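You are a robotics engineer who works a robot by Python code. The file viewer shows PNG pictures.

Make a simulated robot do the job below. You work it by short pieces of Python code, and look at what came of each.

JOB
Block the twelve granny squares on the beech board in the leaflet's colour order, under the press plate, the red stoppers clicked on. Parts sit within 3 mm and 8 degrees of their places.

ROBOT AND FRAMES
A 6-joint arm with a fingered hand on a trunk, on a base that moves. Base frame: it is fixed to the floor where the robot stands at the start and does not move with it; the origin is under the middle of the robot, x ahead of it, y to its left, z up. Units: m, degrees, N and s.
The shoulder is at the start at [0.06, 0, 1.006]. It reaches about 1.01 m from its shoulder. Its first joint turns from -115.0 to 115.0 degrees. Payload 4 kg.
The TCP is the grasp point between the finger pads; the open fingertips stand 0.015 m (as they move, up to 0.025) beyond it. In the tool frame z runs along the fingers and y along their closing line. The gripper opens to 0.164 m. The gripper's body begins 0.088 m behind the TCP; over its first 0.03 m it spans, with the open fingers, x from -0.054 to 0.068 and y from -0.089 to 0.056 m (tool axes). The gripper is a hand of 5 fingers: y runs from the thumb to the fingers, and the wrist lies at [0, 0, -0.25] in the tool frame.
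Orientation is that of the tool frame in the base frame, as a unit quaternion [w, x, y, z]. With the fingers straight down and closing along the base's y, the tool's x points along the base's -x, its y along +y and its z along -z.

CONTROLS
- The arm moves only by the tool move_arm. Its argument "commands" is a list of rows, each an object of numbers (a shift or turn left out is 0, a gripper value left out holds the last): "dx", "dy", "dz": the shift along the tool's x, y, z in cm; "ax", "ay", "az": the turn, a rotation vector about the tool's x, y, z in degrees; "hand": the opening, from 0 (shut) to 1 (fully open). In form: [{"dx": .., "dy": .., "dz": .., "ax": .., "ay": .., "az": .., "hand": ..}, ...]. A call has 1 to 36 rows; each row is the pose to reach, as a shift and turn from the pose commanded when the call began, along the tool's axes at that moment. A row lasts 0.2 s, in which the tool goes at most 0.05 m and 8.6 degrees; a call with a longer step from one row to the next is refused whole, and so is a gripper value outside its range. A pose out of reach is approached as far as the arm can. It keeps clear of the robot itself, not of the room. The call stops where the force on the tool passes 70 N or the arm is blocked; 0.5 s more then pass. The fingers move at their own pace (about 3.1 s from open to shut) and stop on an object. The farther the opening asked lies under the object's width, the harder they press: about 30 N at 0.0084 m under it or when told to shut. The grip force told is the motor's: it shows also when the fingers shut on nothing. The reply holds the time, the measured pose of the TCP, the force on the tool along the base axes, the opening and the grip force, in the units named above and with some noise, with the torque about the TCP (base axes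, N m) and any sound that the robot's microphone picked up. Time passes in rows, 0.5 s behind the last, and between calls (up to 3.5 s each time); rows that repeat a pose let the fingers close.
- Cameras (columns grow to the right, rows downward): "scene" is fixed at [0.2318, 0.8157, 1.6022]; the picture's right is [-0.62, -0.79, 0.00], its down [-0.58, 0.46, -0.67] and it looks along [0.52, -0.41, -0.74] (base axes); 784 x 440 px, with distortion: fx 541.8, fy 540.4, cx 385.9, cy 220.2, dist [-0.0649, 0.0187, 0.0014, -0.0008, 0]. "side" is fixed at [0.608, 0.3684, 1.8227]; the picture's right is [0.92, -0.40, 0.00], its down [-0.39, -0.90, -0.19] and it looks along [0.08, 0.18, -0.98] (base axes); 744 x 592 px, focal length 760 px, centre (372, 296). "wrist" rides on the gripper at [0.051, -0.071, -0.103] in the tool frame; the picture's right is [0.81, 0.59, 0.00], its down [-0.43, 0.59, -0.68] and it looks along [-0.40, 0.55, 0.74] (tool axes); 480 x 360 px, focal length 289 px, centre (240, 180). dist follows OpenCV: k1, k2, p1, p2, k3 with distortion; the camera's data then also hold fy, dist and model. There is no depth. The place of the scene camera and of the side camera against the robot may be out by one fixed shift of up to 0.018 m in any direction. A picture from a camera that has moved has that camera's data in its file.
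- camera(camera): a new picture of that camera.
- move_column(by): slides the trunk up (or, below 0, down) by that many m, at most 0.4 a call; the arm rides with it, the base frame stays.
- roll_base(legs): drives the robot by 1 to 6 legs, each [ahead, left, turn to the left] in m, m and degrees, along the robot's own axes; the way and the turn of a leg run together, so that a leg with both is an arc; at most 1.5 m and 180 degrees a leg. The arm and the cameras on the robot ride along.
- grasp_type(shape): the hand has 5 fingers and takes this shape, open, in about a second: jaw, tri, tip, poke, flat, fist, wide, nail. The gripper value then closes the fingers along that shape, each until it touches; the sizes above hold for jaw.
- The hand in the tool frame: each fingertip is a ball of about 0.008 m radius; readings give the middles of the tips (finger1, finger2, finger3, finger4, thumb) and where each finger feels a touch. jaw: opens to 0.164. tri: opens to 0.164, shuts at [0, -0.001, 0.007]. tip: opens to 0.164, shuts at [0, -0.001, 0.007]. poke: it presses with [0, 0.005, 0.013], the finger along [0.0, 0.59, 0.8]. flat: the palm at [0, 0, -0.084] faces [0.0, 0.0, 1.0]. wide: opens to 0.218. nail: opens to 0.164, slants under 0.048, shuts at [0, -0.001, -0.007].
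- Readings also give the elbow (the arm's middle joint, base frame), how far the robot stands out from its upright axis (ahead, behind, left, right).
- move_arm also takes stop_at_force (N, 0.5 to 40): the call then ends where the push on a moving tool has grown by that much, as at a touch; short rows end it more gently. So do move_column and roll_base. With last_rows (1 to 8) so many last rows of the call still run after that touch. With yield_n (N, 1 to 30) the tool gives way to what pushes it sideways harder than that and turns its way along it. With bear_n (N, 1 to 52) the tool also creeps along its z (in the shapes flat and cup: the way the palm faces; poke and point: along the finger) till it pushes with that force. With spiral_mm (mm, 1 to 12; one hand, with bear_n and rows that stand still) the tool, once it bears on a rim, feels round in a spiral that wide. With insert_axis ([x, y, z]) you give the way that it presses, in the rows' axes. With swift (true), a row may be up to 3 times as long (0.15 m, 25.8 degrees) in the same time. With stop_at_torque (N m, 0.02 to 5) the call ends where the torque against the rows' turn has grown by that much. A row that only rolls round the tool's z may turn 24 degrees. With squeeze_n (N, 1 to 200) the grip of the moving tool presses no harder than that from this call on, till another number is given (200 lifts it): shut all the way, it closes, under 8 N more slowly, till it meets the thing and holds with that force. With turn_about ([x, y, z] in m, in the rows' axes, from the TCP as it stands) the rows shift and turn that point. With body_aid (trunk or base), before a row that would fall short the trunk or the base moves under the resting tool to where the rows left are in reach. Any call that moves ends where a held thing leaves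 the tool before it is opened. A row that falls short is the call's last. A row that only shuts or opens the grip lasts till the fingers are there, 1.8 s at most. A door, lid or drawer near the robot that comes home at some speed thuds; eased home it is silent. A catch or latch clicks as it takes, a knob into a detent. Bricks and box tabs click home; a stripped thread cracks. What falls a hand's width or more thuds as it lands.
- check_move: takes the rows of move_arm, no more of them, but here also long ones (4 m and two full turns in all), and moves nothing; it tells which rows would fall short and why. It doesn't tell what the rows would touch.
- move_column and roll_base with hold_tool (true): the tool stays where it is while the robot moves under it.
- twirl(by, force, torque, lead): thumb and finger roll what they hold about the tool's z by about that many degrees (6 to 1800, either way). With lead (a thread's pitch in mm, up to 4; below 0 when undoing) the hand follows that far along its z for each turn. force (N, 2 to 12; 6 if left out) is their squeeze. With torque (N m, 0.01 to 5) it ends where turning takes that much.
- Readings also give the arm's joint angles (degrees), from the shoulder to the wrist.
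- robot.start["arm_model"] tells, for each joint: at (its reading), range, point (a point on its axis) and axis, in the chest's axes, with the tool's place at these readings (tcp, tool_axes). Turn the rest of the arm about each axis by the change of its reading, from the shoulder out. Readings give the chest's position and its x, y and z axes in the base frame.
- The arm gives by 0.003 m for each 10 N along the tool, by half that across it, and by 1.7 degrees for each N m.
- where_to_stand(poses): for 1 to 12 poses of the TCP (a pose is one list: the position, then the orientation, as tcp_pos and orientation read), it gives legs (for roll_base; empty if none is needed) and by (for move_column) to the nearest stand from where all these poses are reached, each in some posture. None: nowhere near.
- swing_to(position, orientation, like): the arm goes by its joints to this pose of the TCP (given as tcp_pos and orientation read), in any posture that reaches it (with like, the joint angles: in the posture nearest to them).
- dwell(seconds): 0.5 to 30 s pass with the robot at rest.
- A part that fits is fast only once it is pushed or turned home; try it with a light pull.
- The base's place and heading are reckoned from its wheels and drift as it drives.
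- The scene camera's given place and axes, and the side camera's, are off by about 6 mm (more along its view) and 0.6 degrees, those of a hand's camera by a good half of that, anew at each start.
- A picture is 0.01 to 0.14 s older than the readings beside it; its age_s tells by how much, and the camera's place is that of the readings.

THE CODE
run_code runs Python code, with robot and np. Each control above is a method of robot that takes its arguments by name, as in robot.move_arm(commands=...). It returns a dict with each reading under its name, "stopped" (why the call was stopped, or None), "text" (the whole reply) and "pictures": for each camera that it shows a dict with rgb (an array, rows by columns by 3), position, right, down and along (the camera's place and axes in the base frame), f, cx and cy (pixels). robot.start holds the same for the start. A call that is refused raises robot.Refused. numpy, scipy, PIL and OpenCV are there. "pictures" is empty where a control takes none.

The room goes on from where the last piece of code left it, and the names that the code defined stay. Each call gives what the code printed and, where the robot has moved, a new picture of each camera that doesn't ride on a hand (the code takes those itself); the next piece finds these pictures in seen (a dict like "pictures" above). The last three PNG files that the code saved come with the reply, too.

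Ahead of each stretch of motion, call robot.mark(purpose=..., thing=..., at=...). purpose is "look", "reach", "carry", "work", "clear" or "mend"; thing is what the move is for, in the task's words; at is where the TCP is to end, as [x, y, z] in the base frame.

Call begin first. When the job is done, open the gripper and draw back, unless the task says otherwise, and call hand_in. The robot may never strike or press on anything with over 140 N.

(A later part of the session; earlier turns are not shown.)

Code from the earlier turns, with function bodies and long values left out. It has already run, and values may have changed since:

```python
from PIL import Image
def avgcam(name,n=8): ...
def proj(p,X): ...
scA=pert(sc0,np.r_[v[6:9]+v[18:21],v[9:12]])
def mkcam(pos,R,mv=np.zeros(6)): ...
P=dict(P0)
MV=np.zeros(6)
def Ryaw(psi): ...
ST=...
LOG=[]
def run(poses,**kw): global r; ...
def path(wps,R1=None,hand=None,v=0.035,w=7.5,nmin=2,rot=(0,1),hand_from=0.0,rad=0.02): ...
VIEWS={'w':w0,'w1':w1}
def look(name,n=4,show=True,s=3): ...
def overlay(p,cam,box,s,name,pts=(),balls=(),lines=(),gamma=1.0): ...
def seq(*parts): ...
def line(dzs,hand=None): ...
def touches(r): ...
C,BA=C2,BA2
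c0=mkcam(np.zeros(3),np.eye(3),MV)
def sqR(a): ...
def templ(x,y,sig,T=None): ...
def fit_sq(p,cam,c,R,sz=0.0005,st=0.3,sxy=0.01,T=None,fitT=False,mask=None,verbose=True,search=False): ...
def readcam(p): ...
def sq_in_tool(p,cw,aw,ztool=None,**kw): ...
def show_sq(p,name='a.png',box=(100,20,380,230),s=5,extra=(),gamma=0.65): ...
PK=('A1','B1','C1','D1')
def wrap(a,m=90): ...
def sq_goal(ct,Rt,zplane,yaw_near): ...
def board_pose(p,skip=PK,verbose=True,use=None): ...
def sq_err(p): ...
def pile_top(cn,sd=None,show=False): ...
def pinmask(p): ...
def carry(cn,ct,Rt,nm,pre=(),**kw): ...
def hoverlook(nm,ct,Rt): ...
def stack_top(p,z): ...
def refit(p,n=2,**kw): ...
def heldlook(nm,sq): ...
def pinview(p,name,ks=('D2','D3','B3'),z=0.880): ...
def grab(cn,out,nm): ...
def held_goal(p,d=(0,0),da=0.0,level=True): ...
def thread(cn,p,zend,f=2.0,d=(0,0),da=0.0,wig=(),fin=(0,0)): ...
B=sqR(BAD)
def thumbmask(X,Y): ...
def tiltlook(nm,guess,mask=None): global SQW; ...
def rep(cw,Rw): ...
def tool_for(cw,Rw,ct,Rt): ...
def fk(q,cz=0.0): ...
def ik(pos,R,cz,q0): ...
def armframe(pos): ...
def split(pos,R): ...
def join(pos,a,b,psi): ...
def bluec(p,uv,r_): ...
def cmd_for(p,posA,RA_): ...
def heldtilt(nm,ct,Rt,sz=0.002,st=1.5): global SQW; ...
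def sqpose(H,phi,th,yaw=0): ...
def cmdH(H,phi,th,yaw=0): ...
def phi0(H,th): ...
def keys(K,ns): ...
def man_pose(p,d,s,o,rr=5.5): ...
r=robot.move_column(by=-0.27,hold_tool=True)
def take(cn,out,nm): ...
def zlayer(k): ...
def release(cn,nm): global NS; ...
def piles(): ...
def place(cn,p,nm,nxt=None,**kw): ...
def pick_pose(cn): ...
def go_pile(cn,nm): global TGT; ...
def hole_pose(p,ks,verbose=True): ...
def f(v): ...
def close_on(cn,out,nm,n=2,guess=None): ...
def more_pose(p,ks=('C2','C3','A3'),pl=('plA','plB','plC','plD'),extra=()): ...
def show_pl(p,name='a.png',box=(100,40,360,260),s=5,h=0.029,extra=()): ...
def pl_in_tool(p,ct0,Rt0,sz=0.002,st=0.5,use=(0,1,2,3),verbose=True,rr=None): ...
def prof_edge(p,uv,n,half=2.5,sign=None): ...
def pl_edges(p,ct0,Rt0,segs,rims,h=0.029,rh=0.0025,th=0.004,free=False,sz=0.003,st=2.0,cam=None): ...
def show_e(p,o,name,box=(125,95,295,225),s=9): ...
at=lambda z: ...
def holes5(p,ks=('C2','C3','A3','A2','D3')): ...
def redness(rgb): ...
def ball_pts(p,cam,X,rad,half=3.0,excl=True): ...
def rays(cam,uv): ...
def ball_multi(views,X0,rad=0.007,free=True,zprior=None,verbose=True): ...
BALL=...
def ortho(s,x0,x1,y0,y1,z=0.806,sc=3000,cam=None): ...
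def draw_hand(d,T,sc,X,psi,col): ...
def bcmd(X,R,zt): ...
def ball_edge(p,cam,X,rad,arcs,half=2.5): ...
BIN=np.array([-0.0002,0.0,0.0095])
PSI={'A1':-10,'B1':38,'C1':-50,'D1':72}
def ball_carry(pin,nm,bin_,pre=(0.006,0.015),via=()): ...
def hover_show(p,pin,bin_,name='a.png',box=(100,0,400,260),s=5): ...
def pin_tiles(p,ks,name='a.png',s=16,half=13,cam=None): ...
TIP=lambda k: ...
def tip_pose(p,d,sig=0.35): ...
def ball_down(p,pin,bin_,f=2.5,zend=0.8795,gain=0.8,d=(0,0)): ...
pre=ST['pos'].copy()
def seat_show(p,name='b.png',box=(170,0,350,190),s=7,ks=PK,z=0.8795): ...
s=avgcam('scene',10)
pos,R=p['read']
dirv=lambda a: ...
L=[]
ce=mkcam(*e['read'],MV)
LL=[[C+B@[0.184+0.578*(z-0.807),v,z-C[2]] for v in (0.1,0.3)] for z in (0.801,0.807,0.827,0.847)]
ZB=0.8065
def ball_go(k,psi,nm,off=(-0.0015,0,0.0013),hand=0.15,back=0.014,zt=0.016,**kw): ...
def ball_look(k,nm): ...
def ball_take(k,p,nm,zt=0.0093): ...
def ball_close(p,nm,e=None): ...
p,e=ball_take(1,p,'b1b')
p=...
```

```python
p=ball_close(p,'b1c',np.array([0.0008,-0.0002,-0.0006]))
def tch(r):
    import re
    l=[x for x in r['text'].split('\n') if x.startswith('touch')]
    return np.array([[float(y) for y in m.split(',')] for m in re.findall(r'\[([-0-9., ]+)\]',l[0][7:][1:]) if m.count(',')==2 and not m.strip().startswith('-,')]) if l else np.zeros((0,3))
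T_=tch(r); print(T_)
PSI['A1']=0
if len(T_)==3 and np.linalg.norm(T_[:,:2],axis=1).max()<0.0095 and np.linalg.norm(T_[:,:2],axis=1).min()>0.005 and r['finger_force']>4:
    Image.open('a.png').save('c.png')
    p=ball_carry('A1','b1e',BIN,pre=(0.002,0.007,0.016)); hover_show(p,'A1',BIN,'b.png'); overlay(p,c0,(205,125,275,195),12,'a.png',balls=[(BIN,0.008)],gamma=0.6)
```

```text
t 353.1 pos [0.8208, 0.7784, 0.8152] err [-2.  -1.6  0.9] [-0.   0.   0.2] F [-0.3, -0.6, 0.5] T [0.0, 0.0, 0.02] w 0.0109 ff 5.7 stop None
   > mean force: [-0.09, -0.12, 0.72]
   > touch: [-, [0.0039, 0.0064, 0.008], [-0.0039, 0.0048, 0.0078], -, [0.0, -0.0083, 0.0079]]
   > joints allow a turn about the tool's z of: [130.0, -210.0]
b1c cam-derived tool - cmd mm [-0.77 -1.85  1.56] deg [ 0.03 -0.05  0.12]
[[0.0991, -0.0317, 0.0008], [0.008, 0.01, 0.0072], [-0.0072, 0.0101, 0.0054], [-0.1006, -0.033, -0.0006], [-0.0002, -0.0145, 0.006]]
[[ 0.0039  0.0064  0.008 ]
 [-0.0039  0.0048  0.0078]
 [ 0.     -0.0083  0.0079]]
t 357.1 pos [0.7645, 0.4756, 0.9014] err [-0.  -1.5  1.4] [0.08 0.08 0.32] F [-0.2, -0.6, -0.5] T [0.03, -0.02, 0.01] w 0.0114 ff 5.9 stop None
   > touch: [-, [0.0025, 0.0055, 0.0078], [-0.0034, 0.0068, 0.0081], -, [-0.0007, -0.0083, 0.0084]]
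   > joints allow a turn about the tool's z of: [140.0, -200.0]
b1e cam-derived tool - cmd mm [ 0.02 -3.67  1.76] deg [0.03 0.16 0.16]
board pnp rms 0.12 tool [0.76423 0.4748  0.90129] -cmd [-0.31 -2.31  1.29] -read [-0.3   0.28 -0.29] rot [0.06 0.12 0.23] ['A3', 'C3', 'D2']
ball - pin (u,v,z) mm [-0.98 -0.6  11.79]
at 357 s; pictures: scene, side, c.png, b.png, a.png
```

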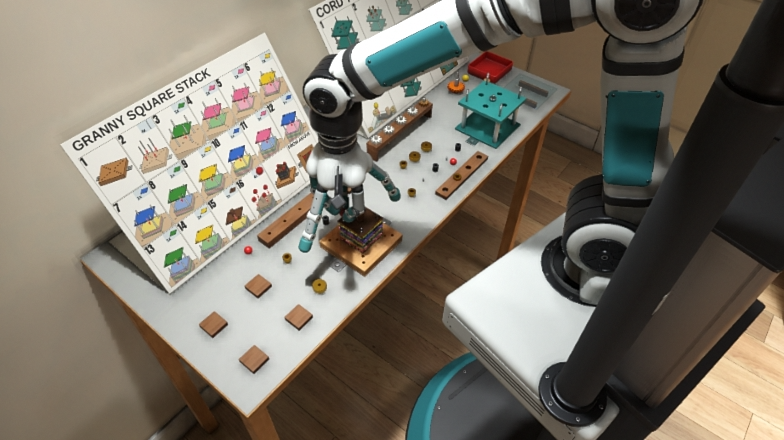

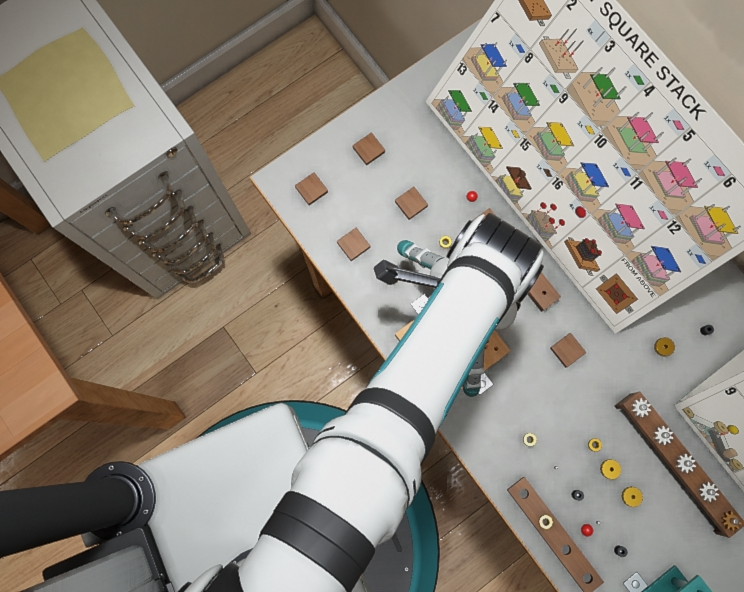

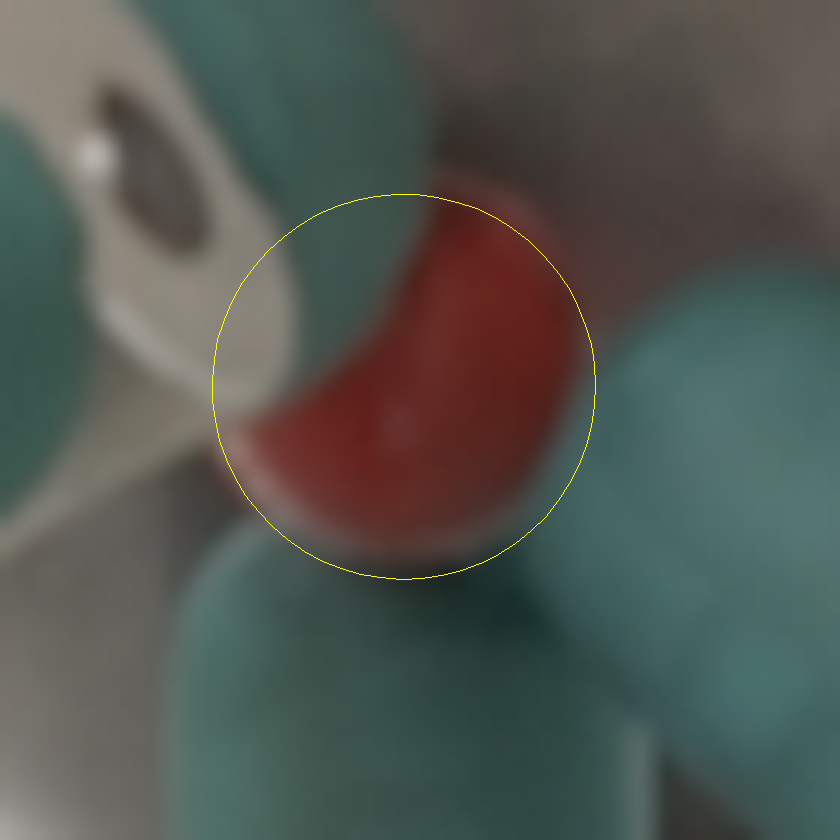

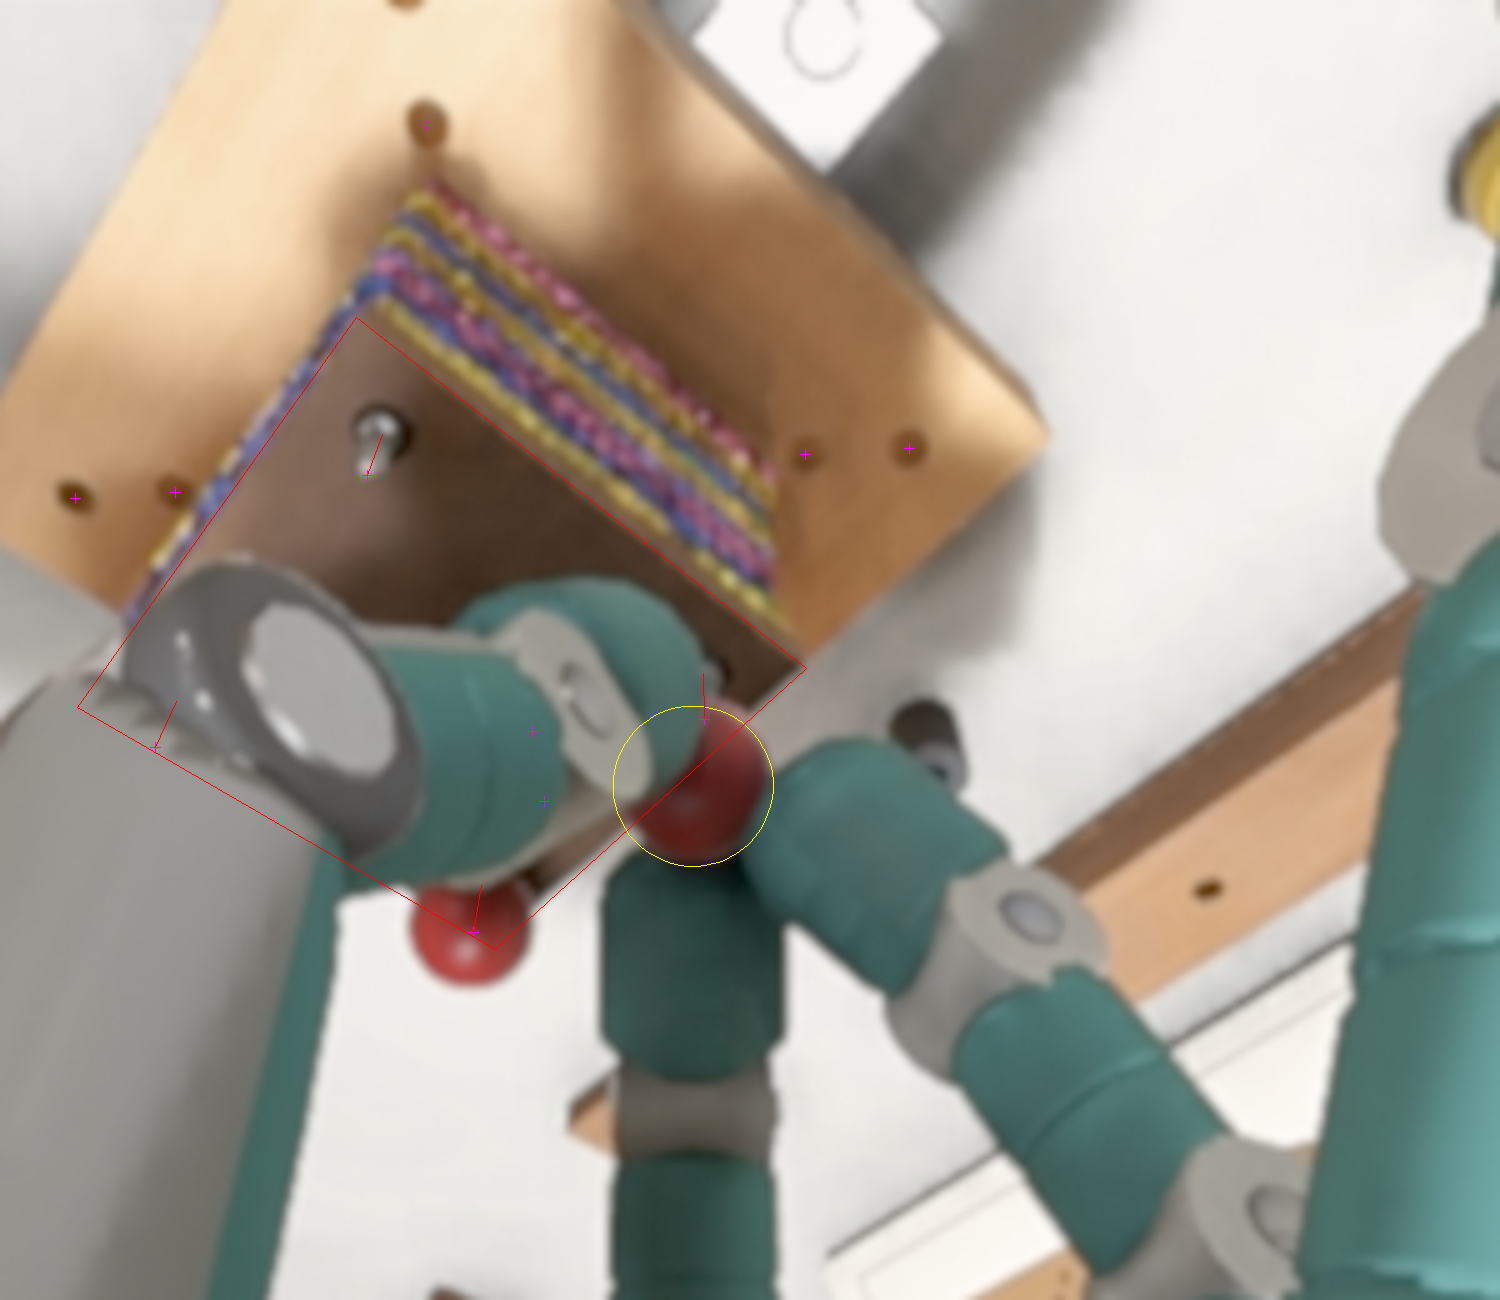

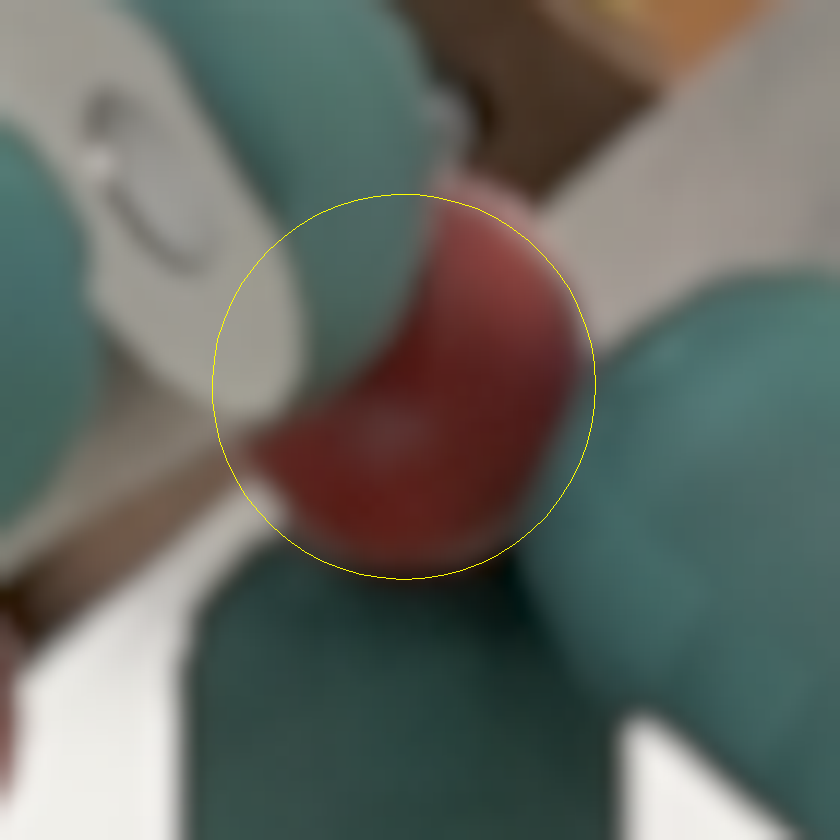

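```python
BIN1=np.array([0.0001,-0.0005,0.0095])
ball_down(p,'A1',BIN1,gain=0.9)
p=look('b1f',n=8,show=False); readcam(p); board_pose(p); hover_show(p,'A1',BIN1,'b.png'); print(r['fingertips'])
overlay(p,c0,(205,125,275,195),12,'a.png',balls=[(BIN1,0.008)],gamma=0.6)
```

```text
t 359.3 pos [0.7664, 0.4764, 0.8888] err [ 0.7 -1.2  1.1] [0.16 0.16 0.32] F [-0.5, 0.1, 0.8] T [0.03, 0.0, 0.0] w 0.0113 ff 6.5 stop None
   > touch: [-, [0.0033, 0.0074, 0.0083], [-0.0032, 0.0063, 0.0087], -, [-0.0002, -0.0083, 0.0081]]
   > joints allow a turn about the tool's z of: [140.0, -200.0]
ball centre z by reading 0.8793
b1f cam-derived tool - cmd mm [ 0.77 -2.18  0.77] deg [0.04 0.22 0.11]
board pnp rms 0.22 tool [0.76597 0.47485 0.88942] -cmd [ 0.23 -2.72  1.71] -read [-0.49 -1.04  0.78] rot [0.1  0.18 0.2 ] ['A3', 'C3', 'D2']
ball - pin (u,v,z) mm [ 0.29 -0.52 -0.08]
[[0.0986, -0.0314, 0.0017], [0.0077, 0.0108, 0.0073], [-0.0084, 0.01, 0.007], [-0.0884, -0.0288, 0.0058], [-0.0004, -0.0133, 0.0062]]
at 359 s; pictures: scene, side, b.png, a.png
```

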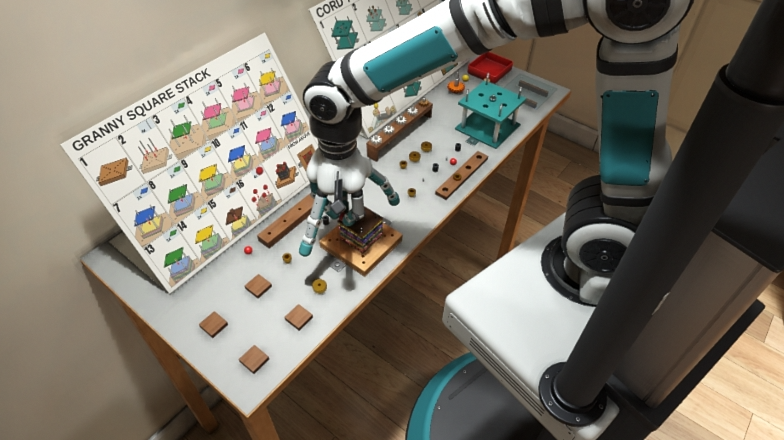

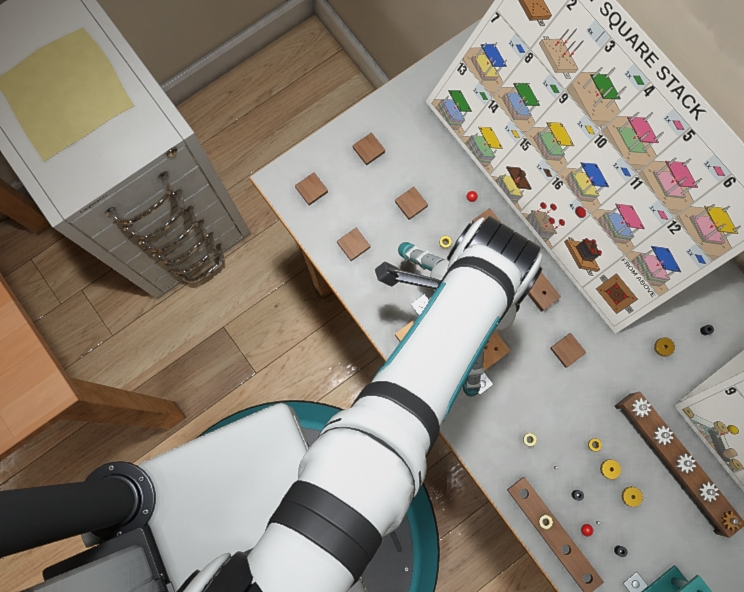

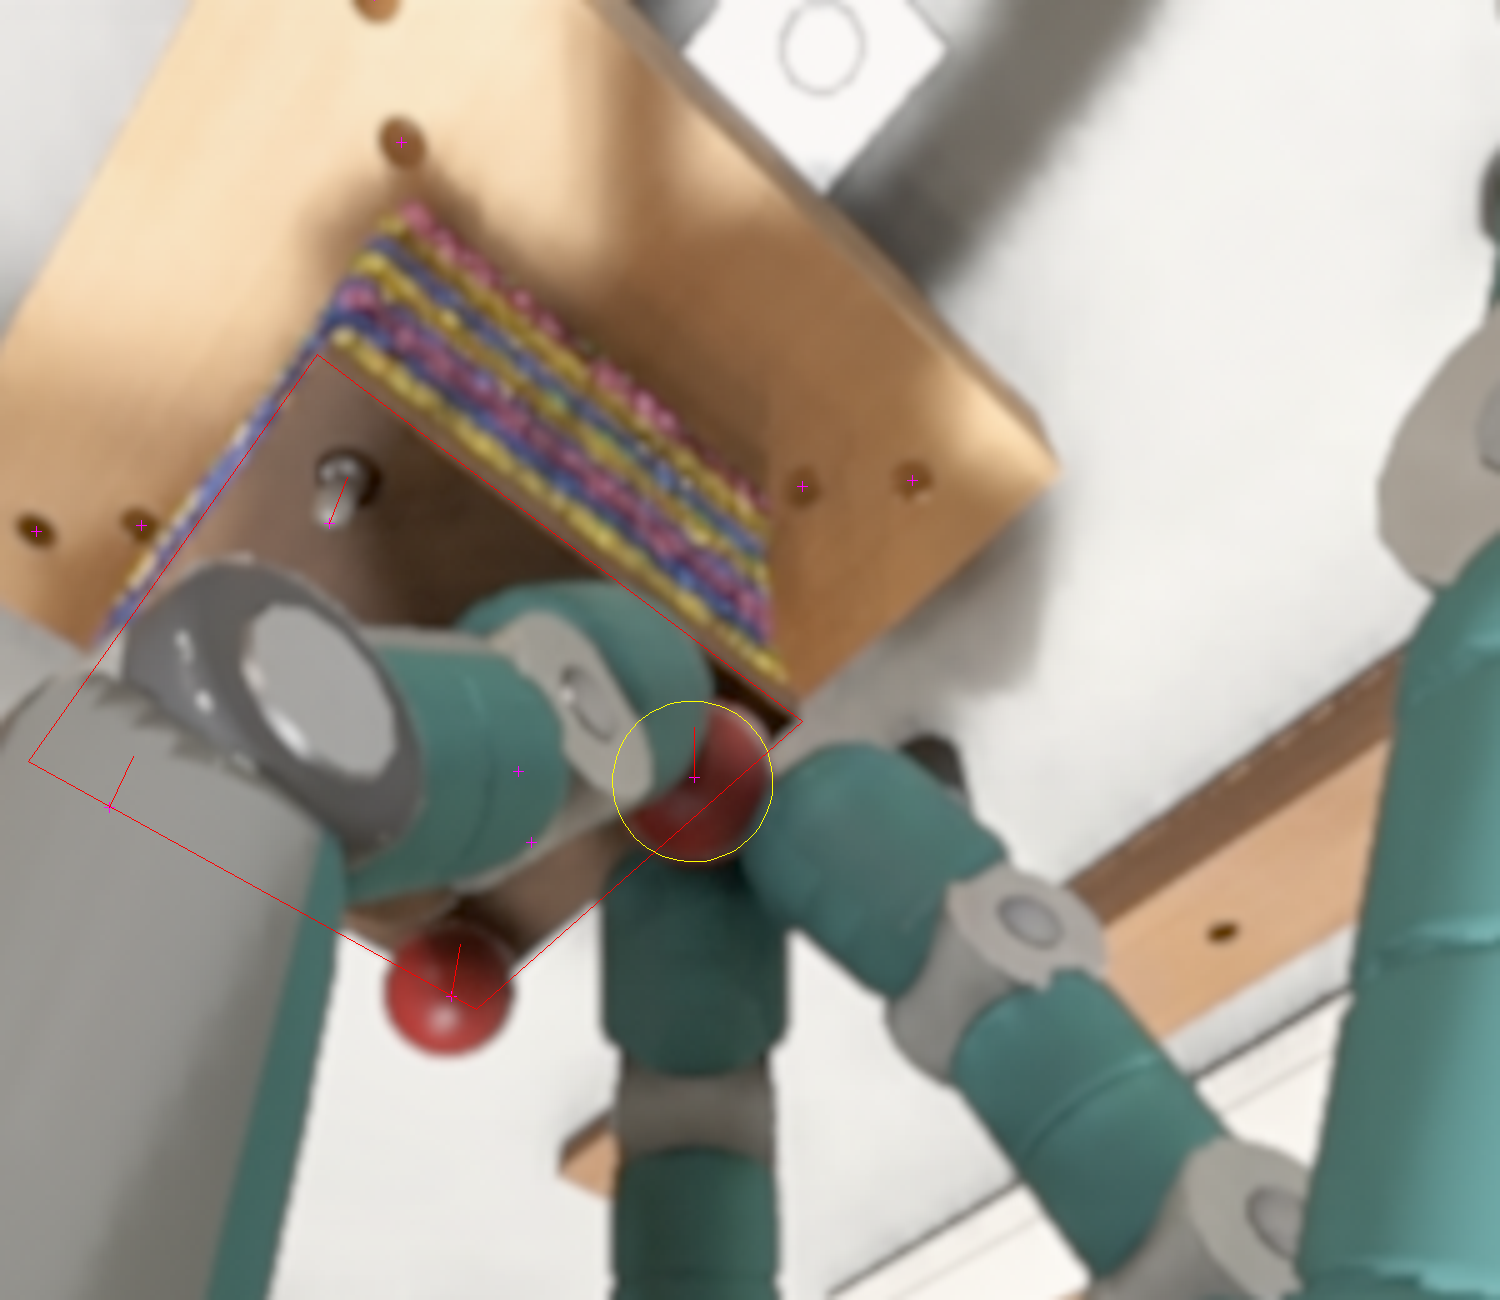

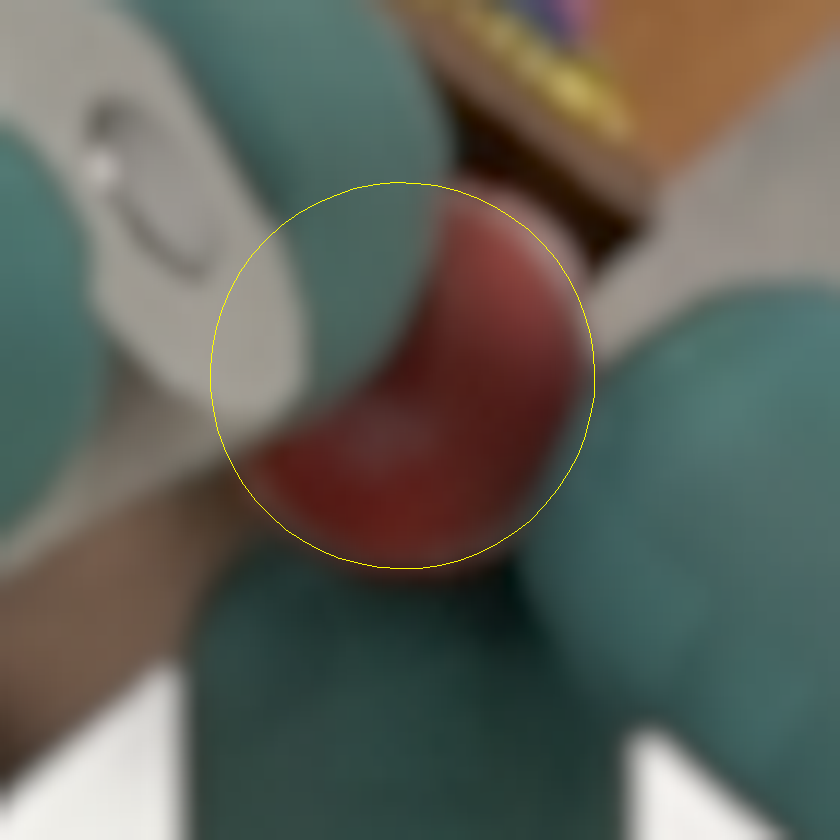

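```python
def ball_press(f=12):
    global pre
    pre=ST['pos'].copy()
    robot.mark(purpose='work',thing='red stopper',at=[float(x) for x in ST['pos']-[0,0,0.001]])
    run([(ST['pos'],ST['R'],0.0)]*6,squeeze_n=22,bear_n=f)
    ST['pos']=np.r_[pre[:2],r['tcp_pos'][2]-0.0013-0.00048*r['force'][2]]
    return 'snap' in r['text']
print(ball_press())
p=look('b1g',n=8,show=False); readcam(p); board_pose(p); hover_show(p,'A1',BIN1,'b.png'); print(r['fingertips'],ST['pos'])
```

```text
t 360.7 pos [0.767, 0.4757, 0.887] err [ 1.3 -1.9 -0.7] [ 0.24 -0.24  0.32] F [-0.4, -1.0, 12.3] T [-0.02, 0.01, -0.02] w 0.0115 ff 22.6 stop None
   > mean force: [0.23, -0.32, 9.39]
   > touch: [-, [0.0039, 0.0062, 0.0071], [-0.004, 0.0053, 0.0078], -, [0.0001, -0.0074, 0.0068]]
   > joints allow a turn about the tool's z of: [140.0, -200.0]
   > heard: snap
True
b1g cam-derived tool - cmd mm [ 0.26 -2.55  7.01] deg [ 0.09 -0.16  0.22]
board pnp rms 0.02 tool [0.76657 0.47582 0.88697] -cmd [ 0.84 -1.75  7.18] -read [0.07 0.46 0.07] rot [ 0.17 -0.2   0.27] ['A3', 'C3', 'D2']
ball - pin (u,v,z) mm [ 1.16  0.29 -2.53]
[[0.1002, -0.0321, -0.0002], [0.0072, 0.0109, 0.0054], [-0.0071, 0.0099, 0.0052], [-0.0906, -0.0295, 0.0062], [0.0003, -0.0123, 0.0051]] [0.76573459 0.47756966 0.879796  ]
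at 361 s; pictures: scene, side, b.png
```

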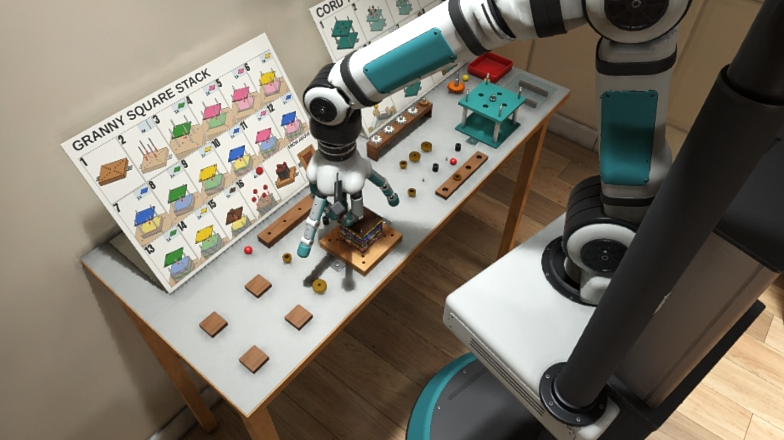

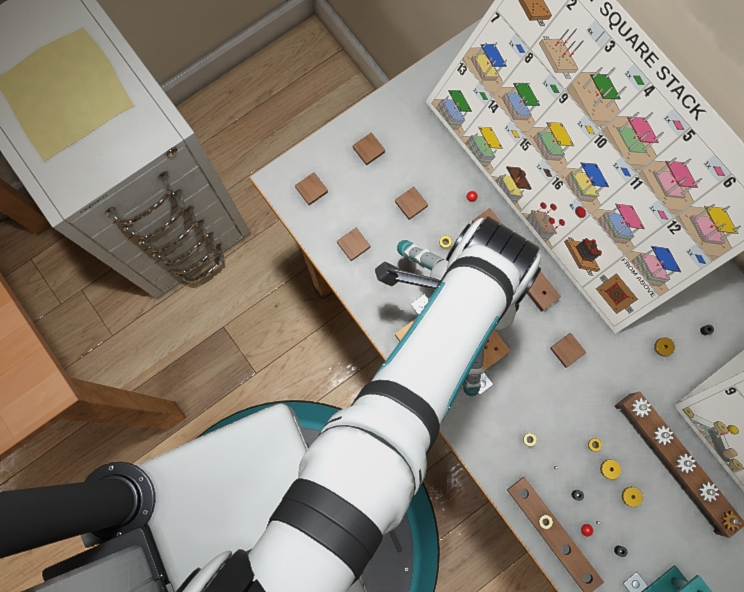

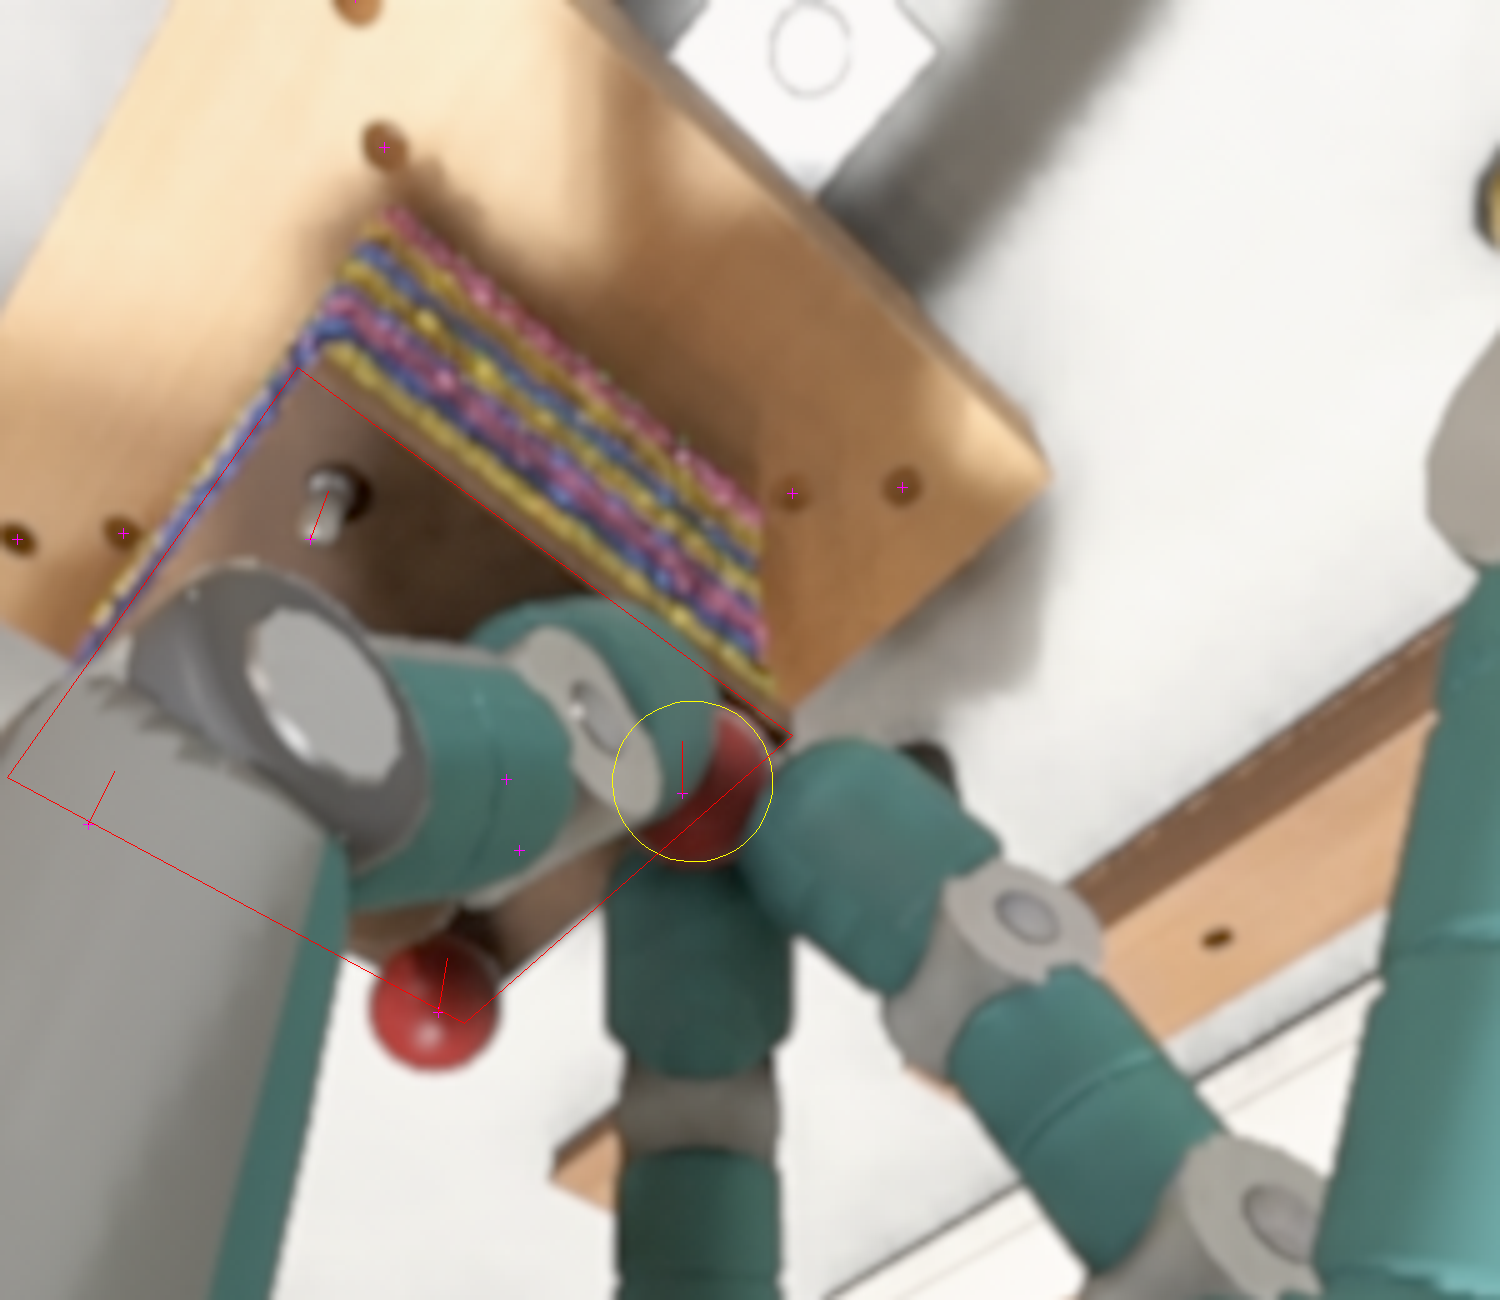

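```python
for st,l in LOG:
    if l['time']<110 and np.linalg.norm((np.array(l['tcp_pos'])-C)[:2])<0.04:
        print(l['time'],np.round(B.T@(np.array(l['tcp_pos'])-C)*1e3,1),l['force'],l['width'],l['finger_force'],(l['stopped'] or '')[:18])
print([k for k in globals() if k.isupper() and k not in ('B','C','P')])
for k in ('PINL','LPIN','PL','DEPTH'):
    if k in globals(): print(k,globals()[k])
```

```text
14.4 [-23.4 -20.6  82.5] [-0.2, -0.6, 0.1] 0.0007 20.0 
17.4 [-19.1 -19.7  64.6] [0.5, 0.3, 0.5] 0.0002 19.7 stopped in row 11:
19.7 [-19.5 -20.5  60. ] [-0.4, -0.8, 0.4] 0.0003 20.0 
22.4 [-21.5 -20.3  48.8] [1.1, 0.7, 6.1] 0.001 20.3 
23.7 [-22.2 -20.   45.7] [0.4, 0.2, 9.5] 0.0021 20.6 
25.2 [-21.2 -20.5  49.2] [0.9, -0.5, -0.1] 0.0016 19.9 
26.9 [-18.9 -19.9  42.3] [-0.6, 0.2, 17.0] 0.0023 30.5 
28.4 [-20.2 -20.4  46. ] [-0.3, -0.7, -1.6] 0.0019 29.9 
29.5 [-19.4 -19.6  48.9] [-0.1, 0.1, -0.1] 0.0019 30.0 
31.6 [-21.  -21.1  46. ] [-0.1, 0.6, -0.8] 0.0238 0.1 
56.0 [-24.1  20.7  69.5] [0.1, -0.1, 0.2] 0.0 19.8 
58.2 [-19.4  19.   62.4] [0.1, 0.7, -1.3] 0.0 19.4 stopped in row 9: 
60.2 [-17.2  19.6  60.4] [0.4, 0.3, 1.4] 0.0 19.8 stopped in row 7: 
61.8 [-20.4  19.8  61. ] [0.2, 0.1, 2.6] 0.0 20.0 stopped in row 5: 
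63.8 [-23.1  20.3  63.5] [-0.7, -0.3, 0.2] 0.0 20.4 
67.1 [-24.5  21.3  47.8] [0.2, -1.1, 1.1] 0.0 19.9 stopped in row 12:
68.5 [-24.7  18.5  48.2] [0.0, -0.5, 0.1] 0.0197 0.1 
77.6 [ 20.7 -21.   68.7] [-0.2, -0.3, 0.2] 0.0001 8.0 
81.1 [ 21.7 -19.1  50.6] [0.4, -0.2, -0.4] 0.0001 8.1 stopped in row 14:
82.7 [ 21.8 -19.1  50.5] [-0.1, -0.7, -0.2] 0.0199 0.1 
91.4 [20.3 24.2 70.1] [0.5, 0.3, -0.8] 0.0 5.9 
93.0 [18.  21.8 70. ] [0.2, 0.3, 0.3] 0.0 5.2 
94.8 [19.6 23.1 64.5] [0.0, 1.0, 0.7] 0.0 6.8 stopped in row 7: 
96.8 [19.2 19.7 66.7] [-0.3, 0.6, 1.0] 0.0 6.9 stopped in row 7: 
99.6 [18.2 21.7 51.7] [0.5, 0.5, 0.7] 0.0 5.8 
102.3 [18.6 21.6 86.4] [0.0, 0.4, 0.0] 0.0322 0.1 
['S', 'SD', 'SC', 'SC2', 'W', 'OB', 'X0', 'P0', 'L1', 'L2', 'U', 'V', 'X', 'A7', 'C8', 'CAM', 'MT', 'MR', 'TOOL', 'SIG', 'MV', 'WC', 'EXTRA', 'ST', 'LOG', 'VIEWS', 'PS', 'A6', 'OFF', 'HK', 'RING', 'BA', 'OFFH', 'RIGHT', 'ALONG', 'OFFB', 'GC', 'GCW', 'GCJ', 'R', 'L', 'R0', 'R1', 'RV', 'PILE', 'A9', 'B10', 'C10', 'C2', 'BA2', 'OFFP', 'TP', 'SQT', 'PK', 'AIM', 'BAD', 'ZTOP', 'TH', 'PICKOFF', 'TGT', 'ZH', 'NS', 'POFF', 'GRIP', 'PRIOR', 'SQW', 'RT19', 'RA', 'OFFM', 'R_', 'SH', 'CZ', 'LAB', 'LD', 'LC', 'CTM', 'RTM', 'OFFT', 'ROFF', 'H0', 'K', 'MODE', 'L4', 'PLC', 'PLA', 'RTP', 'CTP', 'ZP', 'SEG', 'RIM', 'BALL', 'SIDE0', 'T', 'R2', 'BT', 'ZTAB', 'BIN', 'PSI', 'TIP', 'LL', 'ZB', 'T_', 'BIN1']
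at 361 s; pictures: none, as the robot has not moved
```

```python
z0=ST['pos'][2]; xy=pre[:2]+np.array([-0.0003,0.0])
ps=[(np.r_[xy,z],ST['R'],0.0) for z in (0.884,0.8865,0.889,0.892,0.8945,0.896,0.896,0.896)]
robot.mark(purpose='work',thing='red stopper',at=[float(x) for x in ps[-1][0]])
run(ps,squeeze_n=8)
p=look('b1h',n=12,show=False); readcam(p); board_pose(p); hover_show(p,'A1',BIN1,'b.png'); print(r['fingertips'])
ims=[]
for q in (VIEWS['b1e'],p):
    X=np.r_[P['A1'][:2],0.8715]; u,v=proj(q['cam'],X)[0]; print(u,v)
    overlay(q,q['cam'],(225,122,261,158),22,'t.png',pts=[X],gamma=0.55); ims.append(np.array(Image.open('t.png')))
Image.fromarray(np.hstack(ims)).save('a.png')
```

```text
t 362.4 pos [0.7669, 0.4768, 0.8992] err [ 1.5 -0.8  3.2] [0.16 0.16 0.16] F [-0.6, -0.1, -0.3] T [-0.02, -0.01, -0.01] w 0.0112 ff 8.0 stop None
   > mean force: [0.27, -0.09, -0.21]
   > touch: [-, [0.0029, 0.0062, 0.0074], [-0.0033, 0.0062, 0.0076], -, [-0.0003, -0.0076, 0.0077]]
   > joints allow a turn about the tool's z of: [140.0, -200.0]
b1h cam-derived tool - cmd mm [ 0.12 -2.42  1.53] deg [0.03 0.19 0.33]
board pnp rms 0.08 tool [0.7659  0.47525 0.89827] -cmd [ 0.46 -2.32  2.27] -read [-0.33 -0.72 -0.09] rot [0.09 0.17 0.24] ['A3', 'C3', 'D2']
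ball - pin (u,v,z) mm [ 0.31 -0.12  8.77]
[[0.0891, -0.0294, 0.0049], [0.0072, 0.0109, 0.0054], [-0.0071, 0.0099, 0.0052], [-0.0894, -0.0296, 0.0048], [-0.0001, -0.0133, 0.0051]]
240.76197779407084 134.89087099253493
238.3299316149838 136.37910933477906
at 362 s; pictures: scene, side, b.png, t.png, a.png
```

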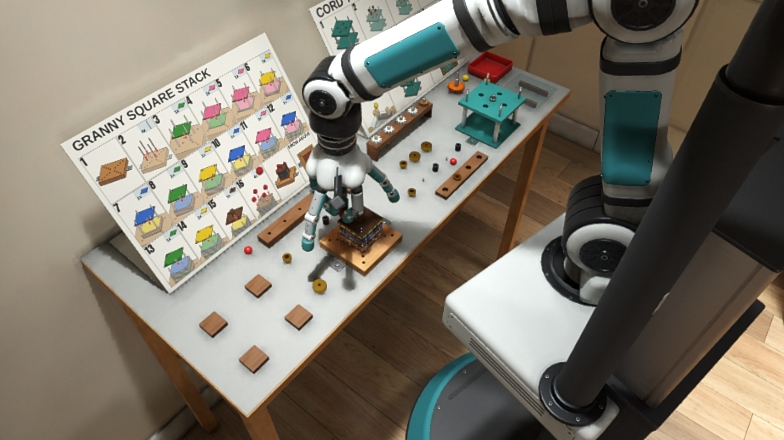

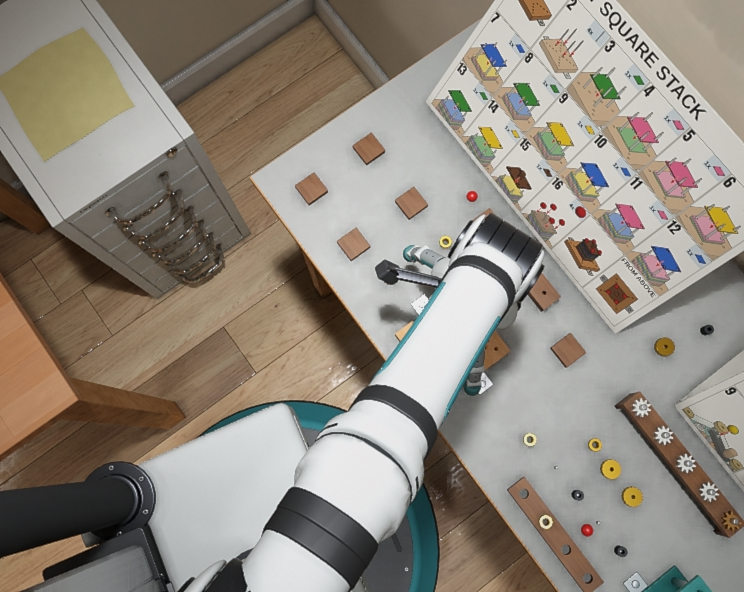

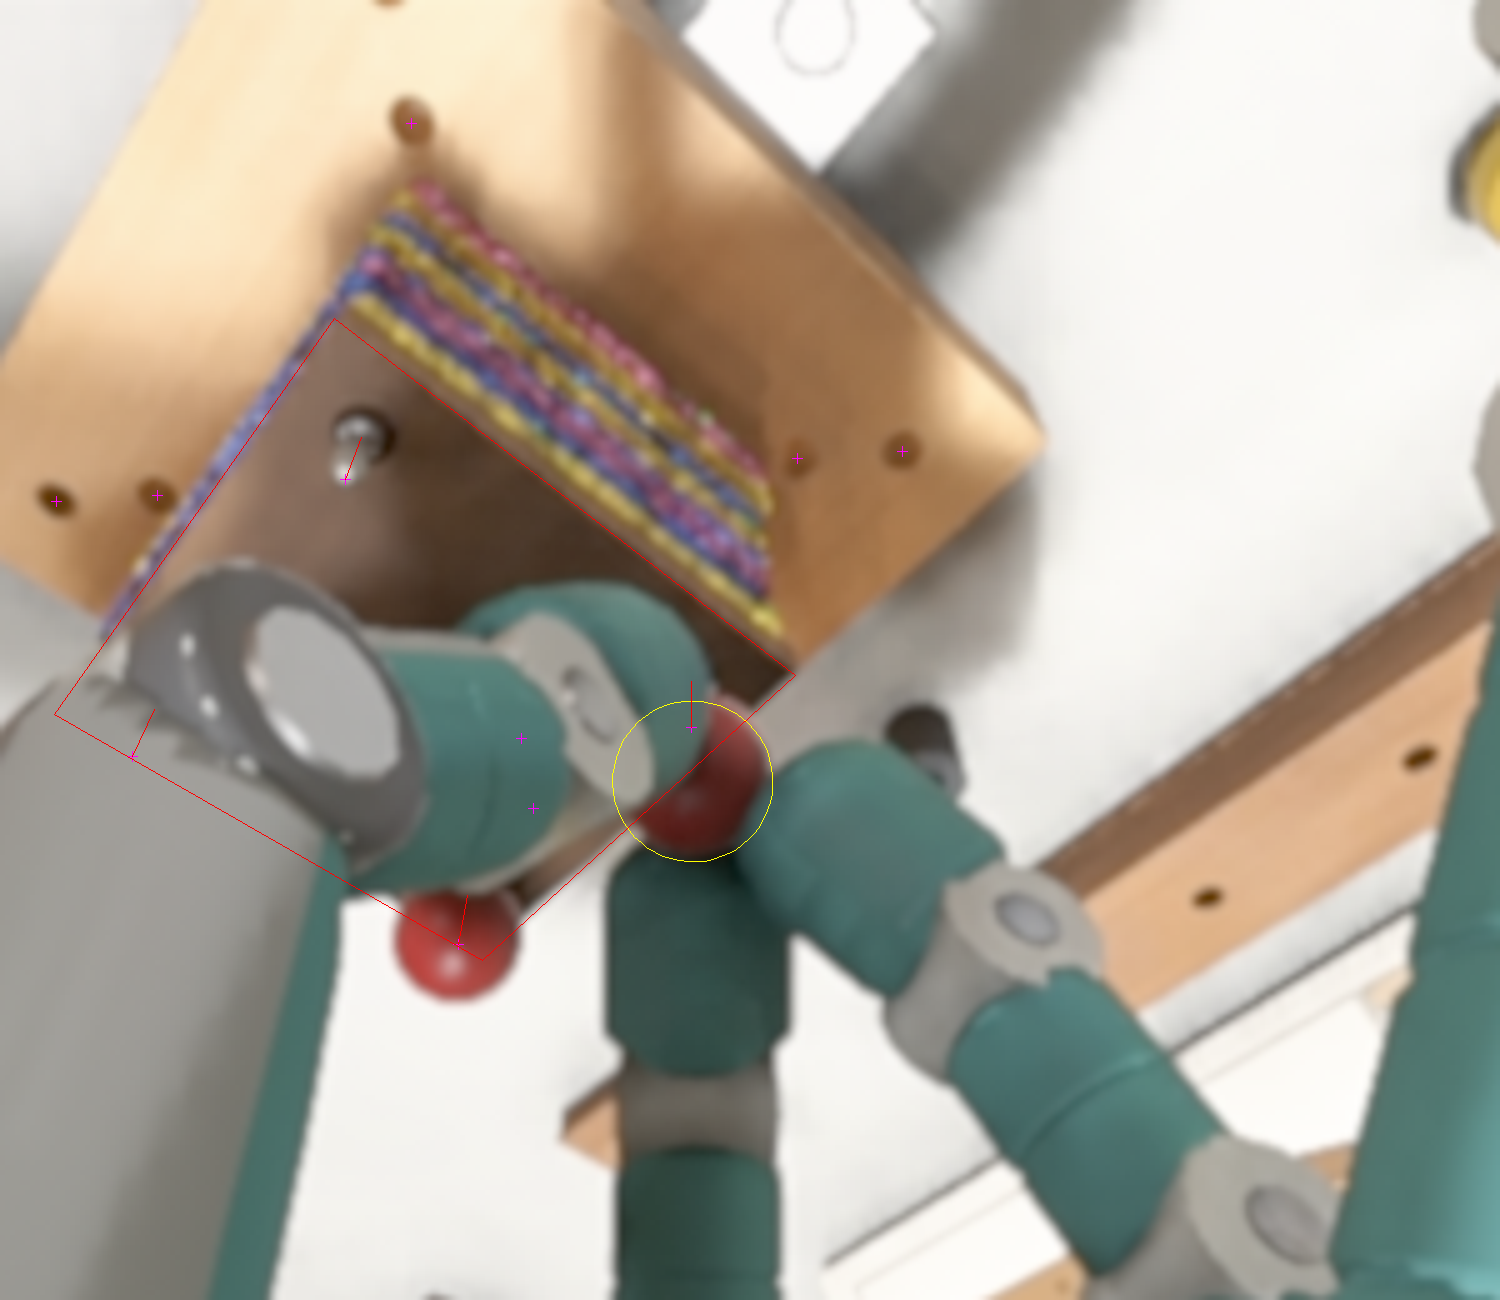

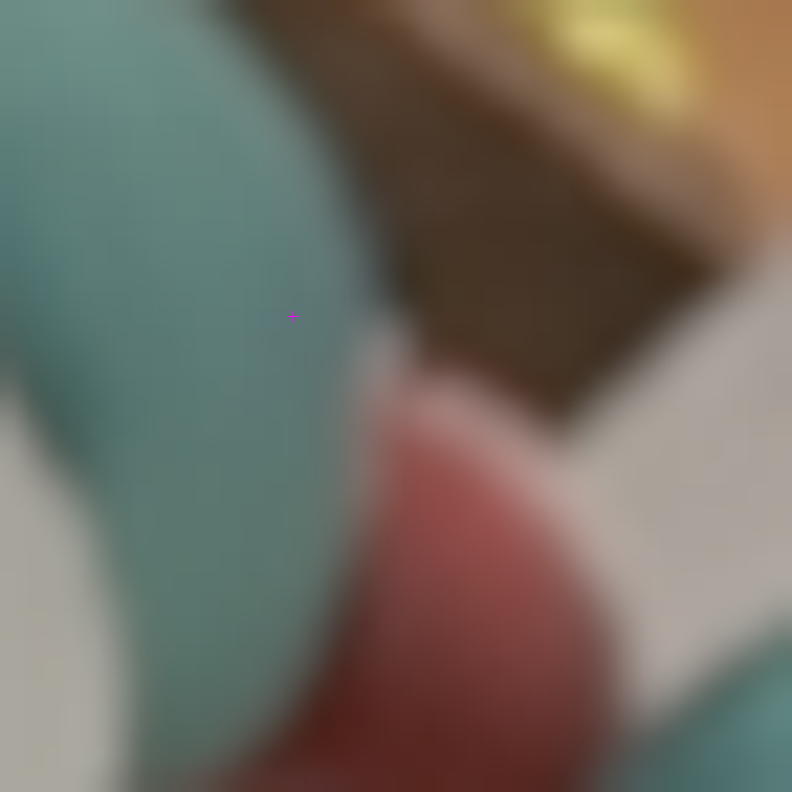

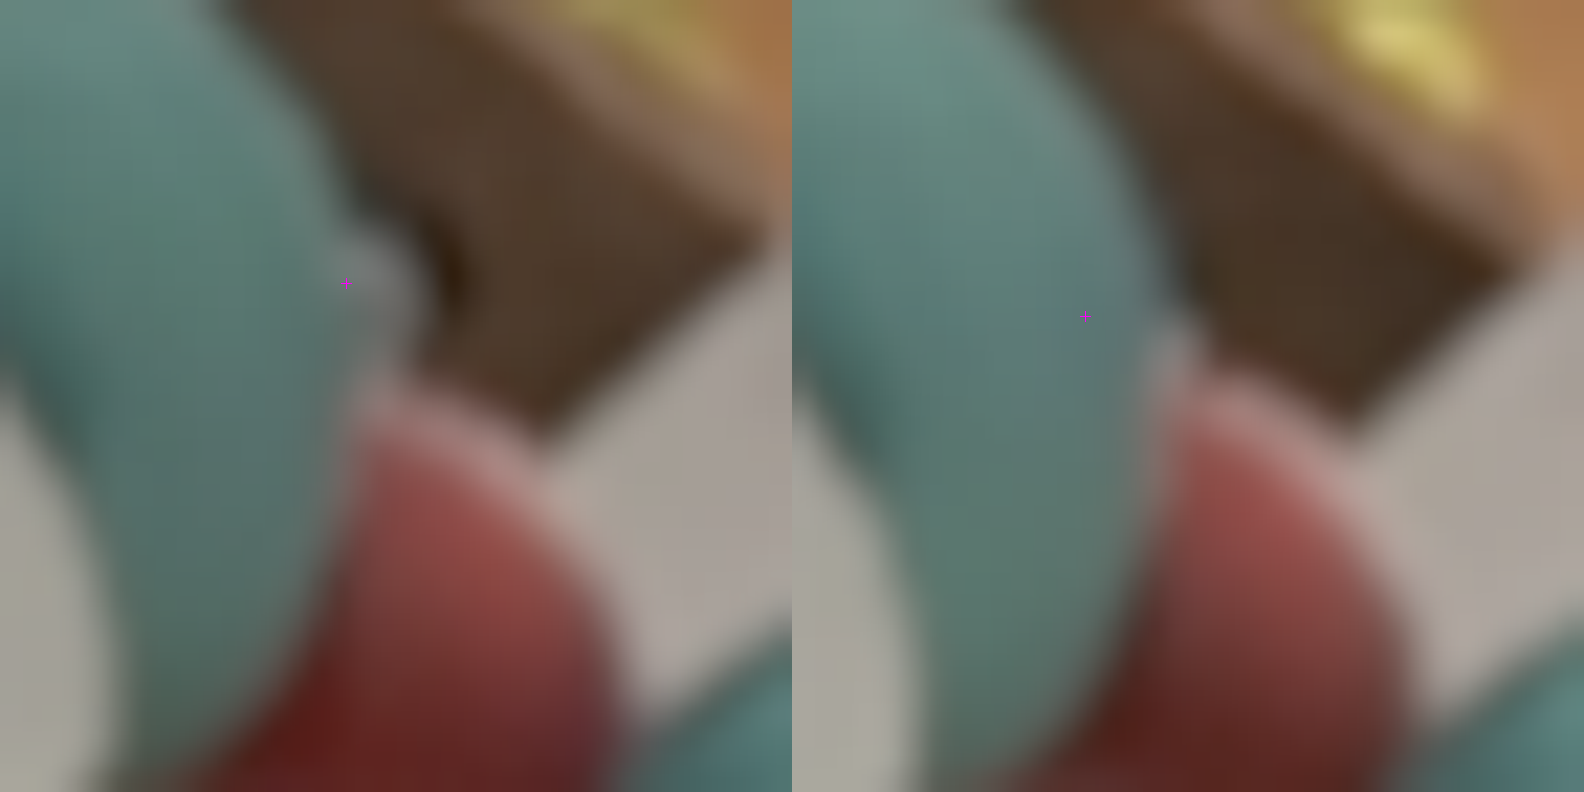

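```python
s=avgcam('scene',16); X=np.r_[P['A1'][:2],0.878]; u,v=proj(scA,X)[0]; box=(int(u)-22,int(v)-22,int(u)+22,int(v)+22)
overlay(s,scA,box,18,'t.png',gamma=0.5); a=np.array(Image.open('t.png'))
overlay(s,scA,box,18,'t.png',pts=[np.r_[P[k][:2],z] for k in PK for z in (0.8712,0.880)],balls=[(np.r_[P['A1'][:2],0.8888],0.008)],gamma=0.5); b=np.array(Image.open('t.png'))
Image.fromarray(np.hstack([a,b])).save('a.png')
```

```text
at 362 s; pictures: t.png, a.png
```

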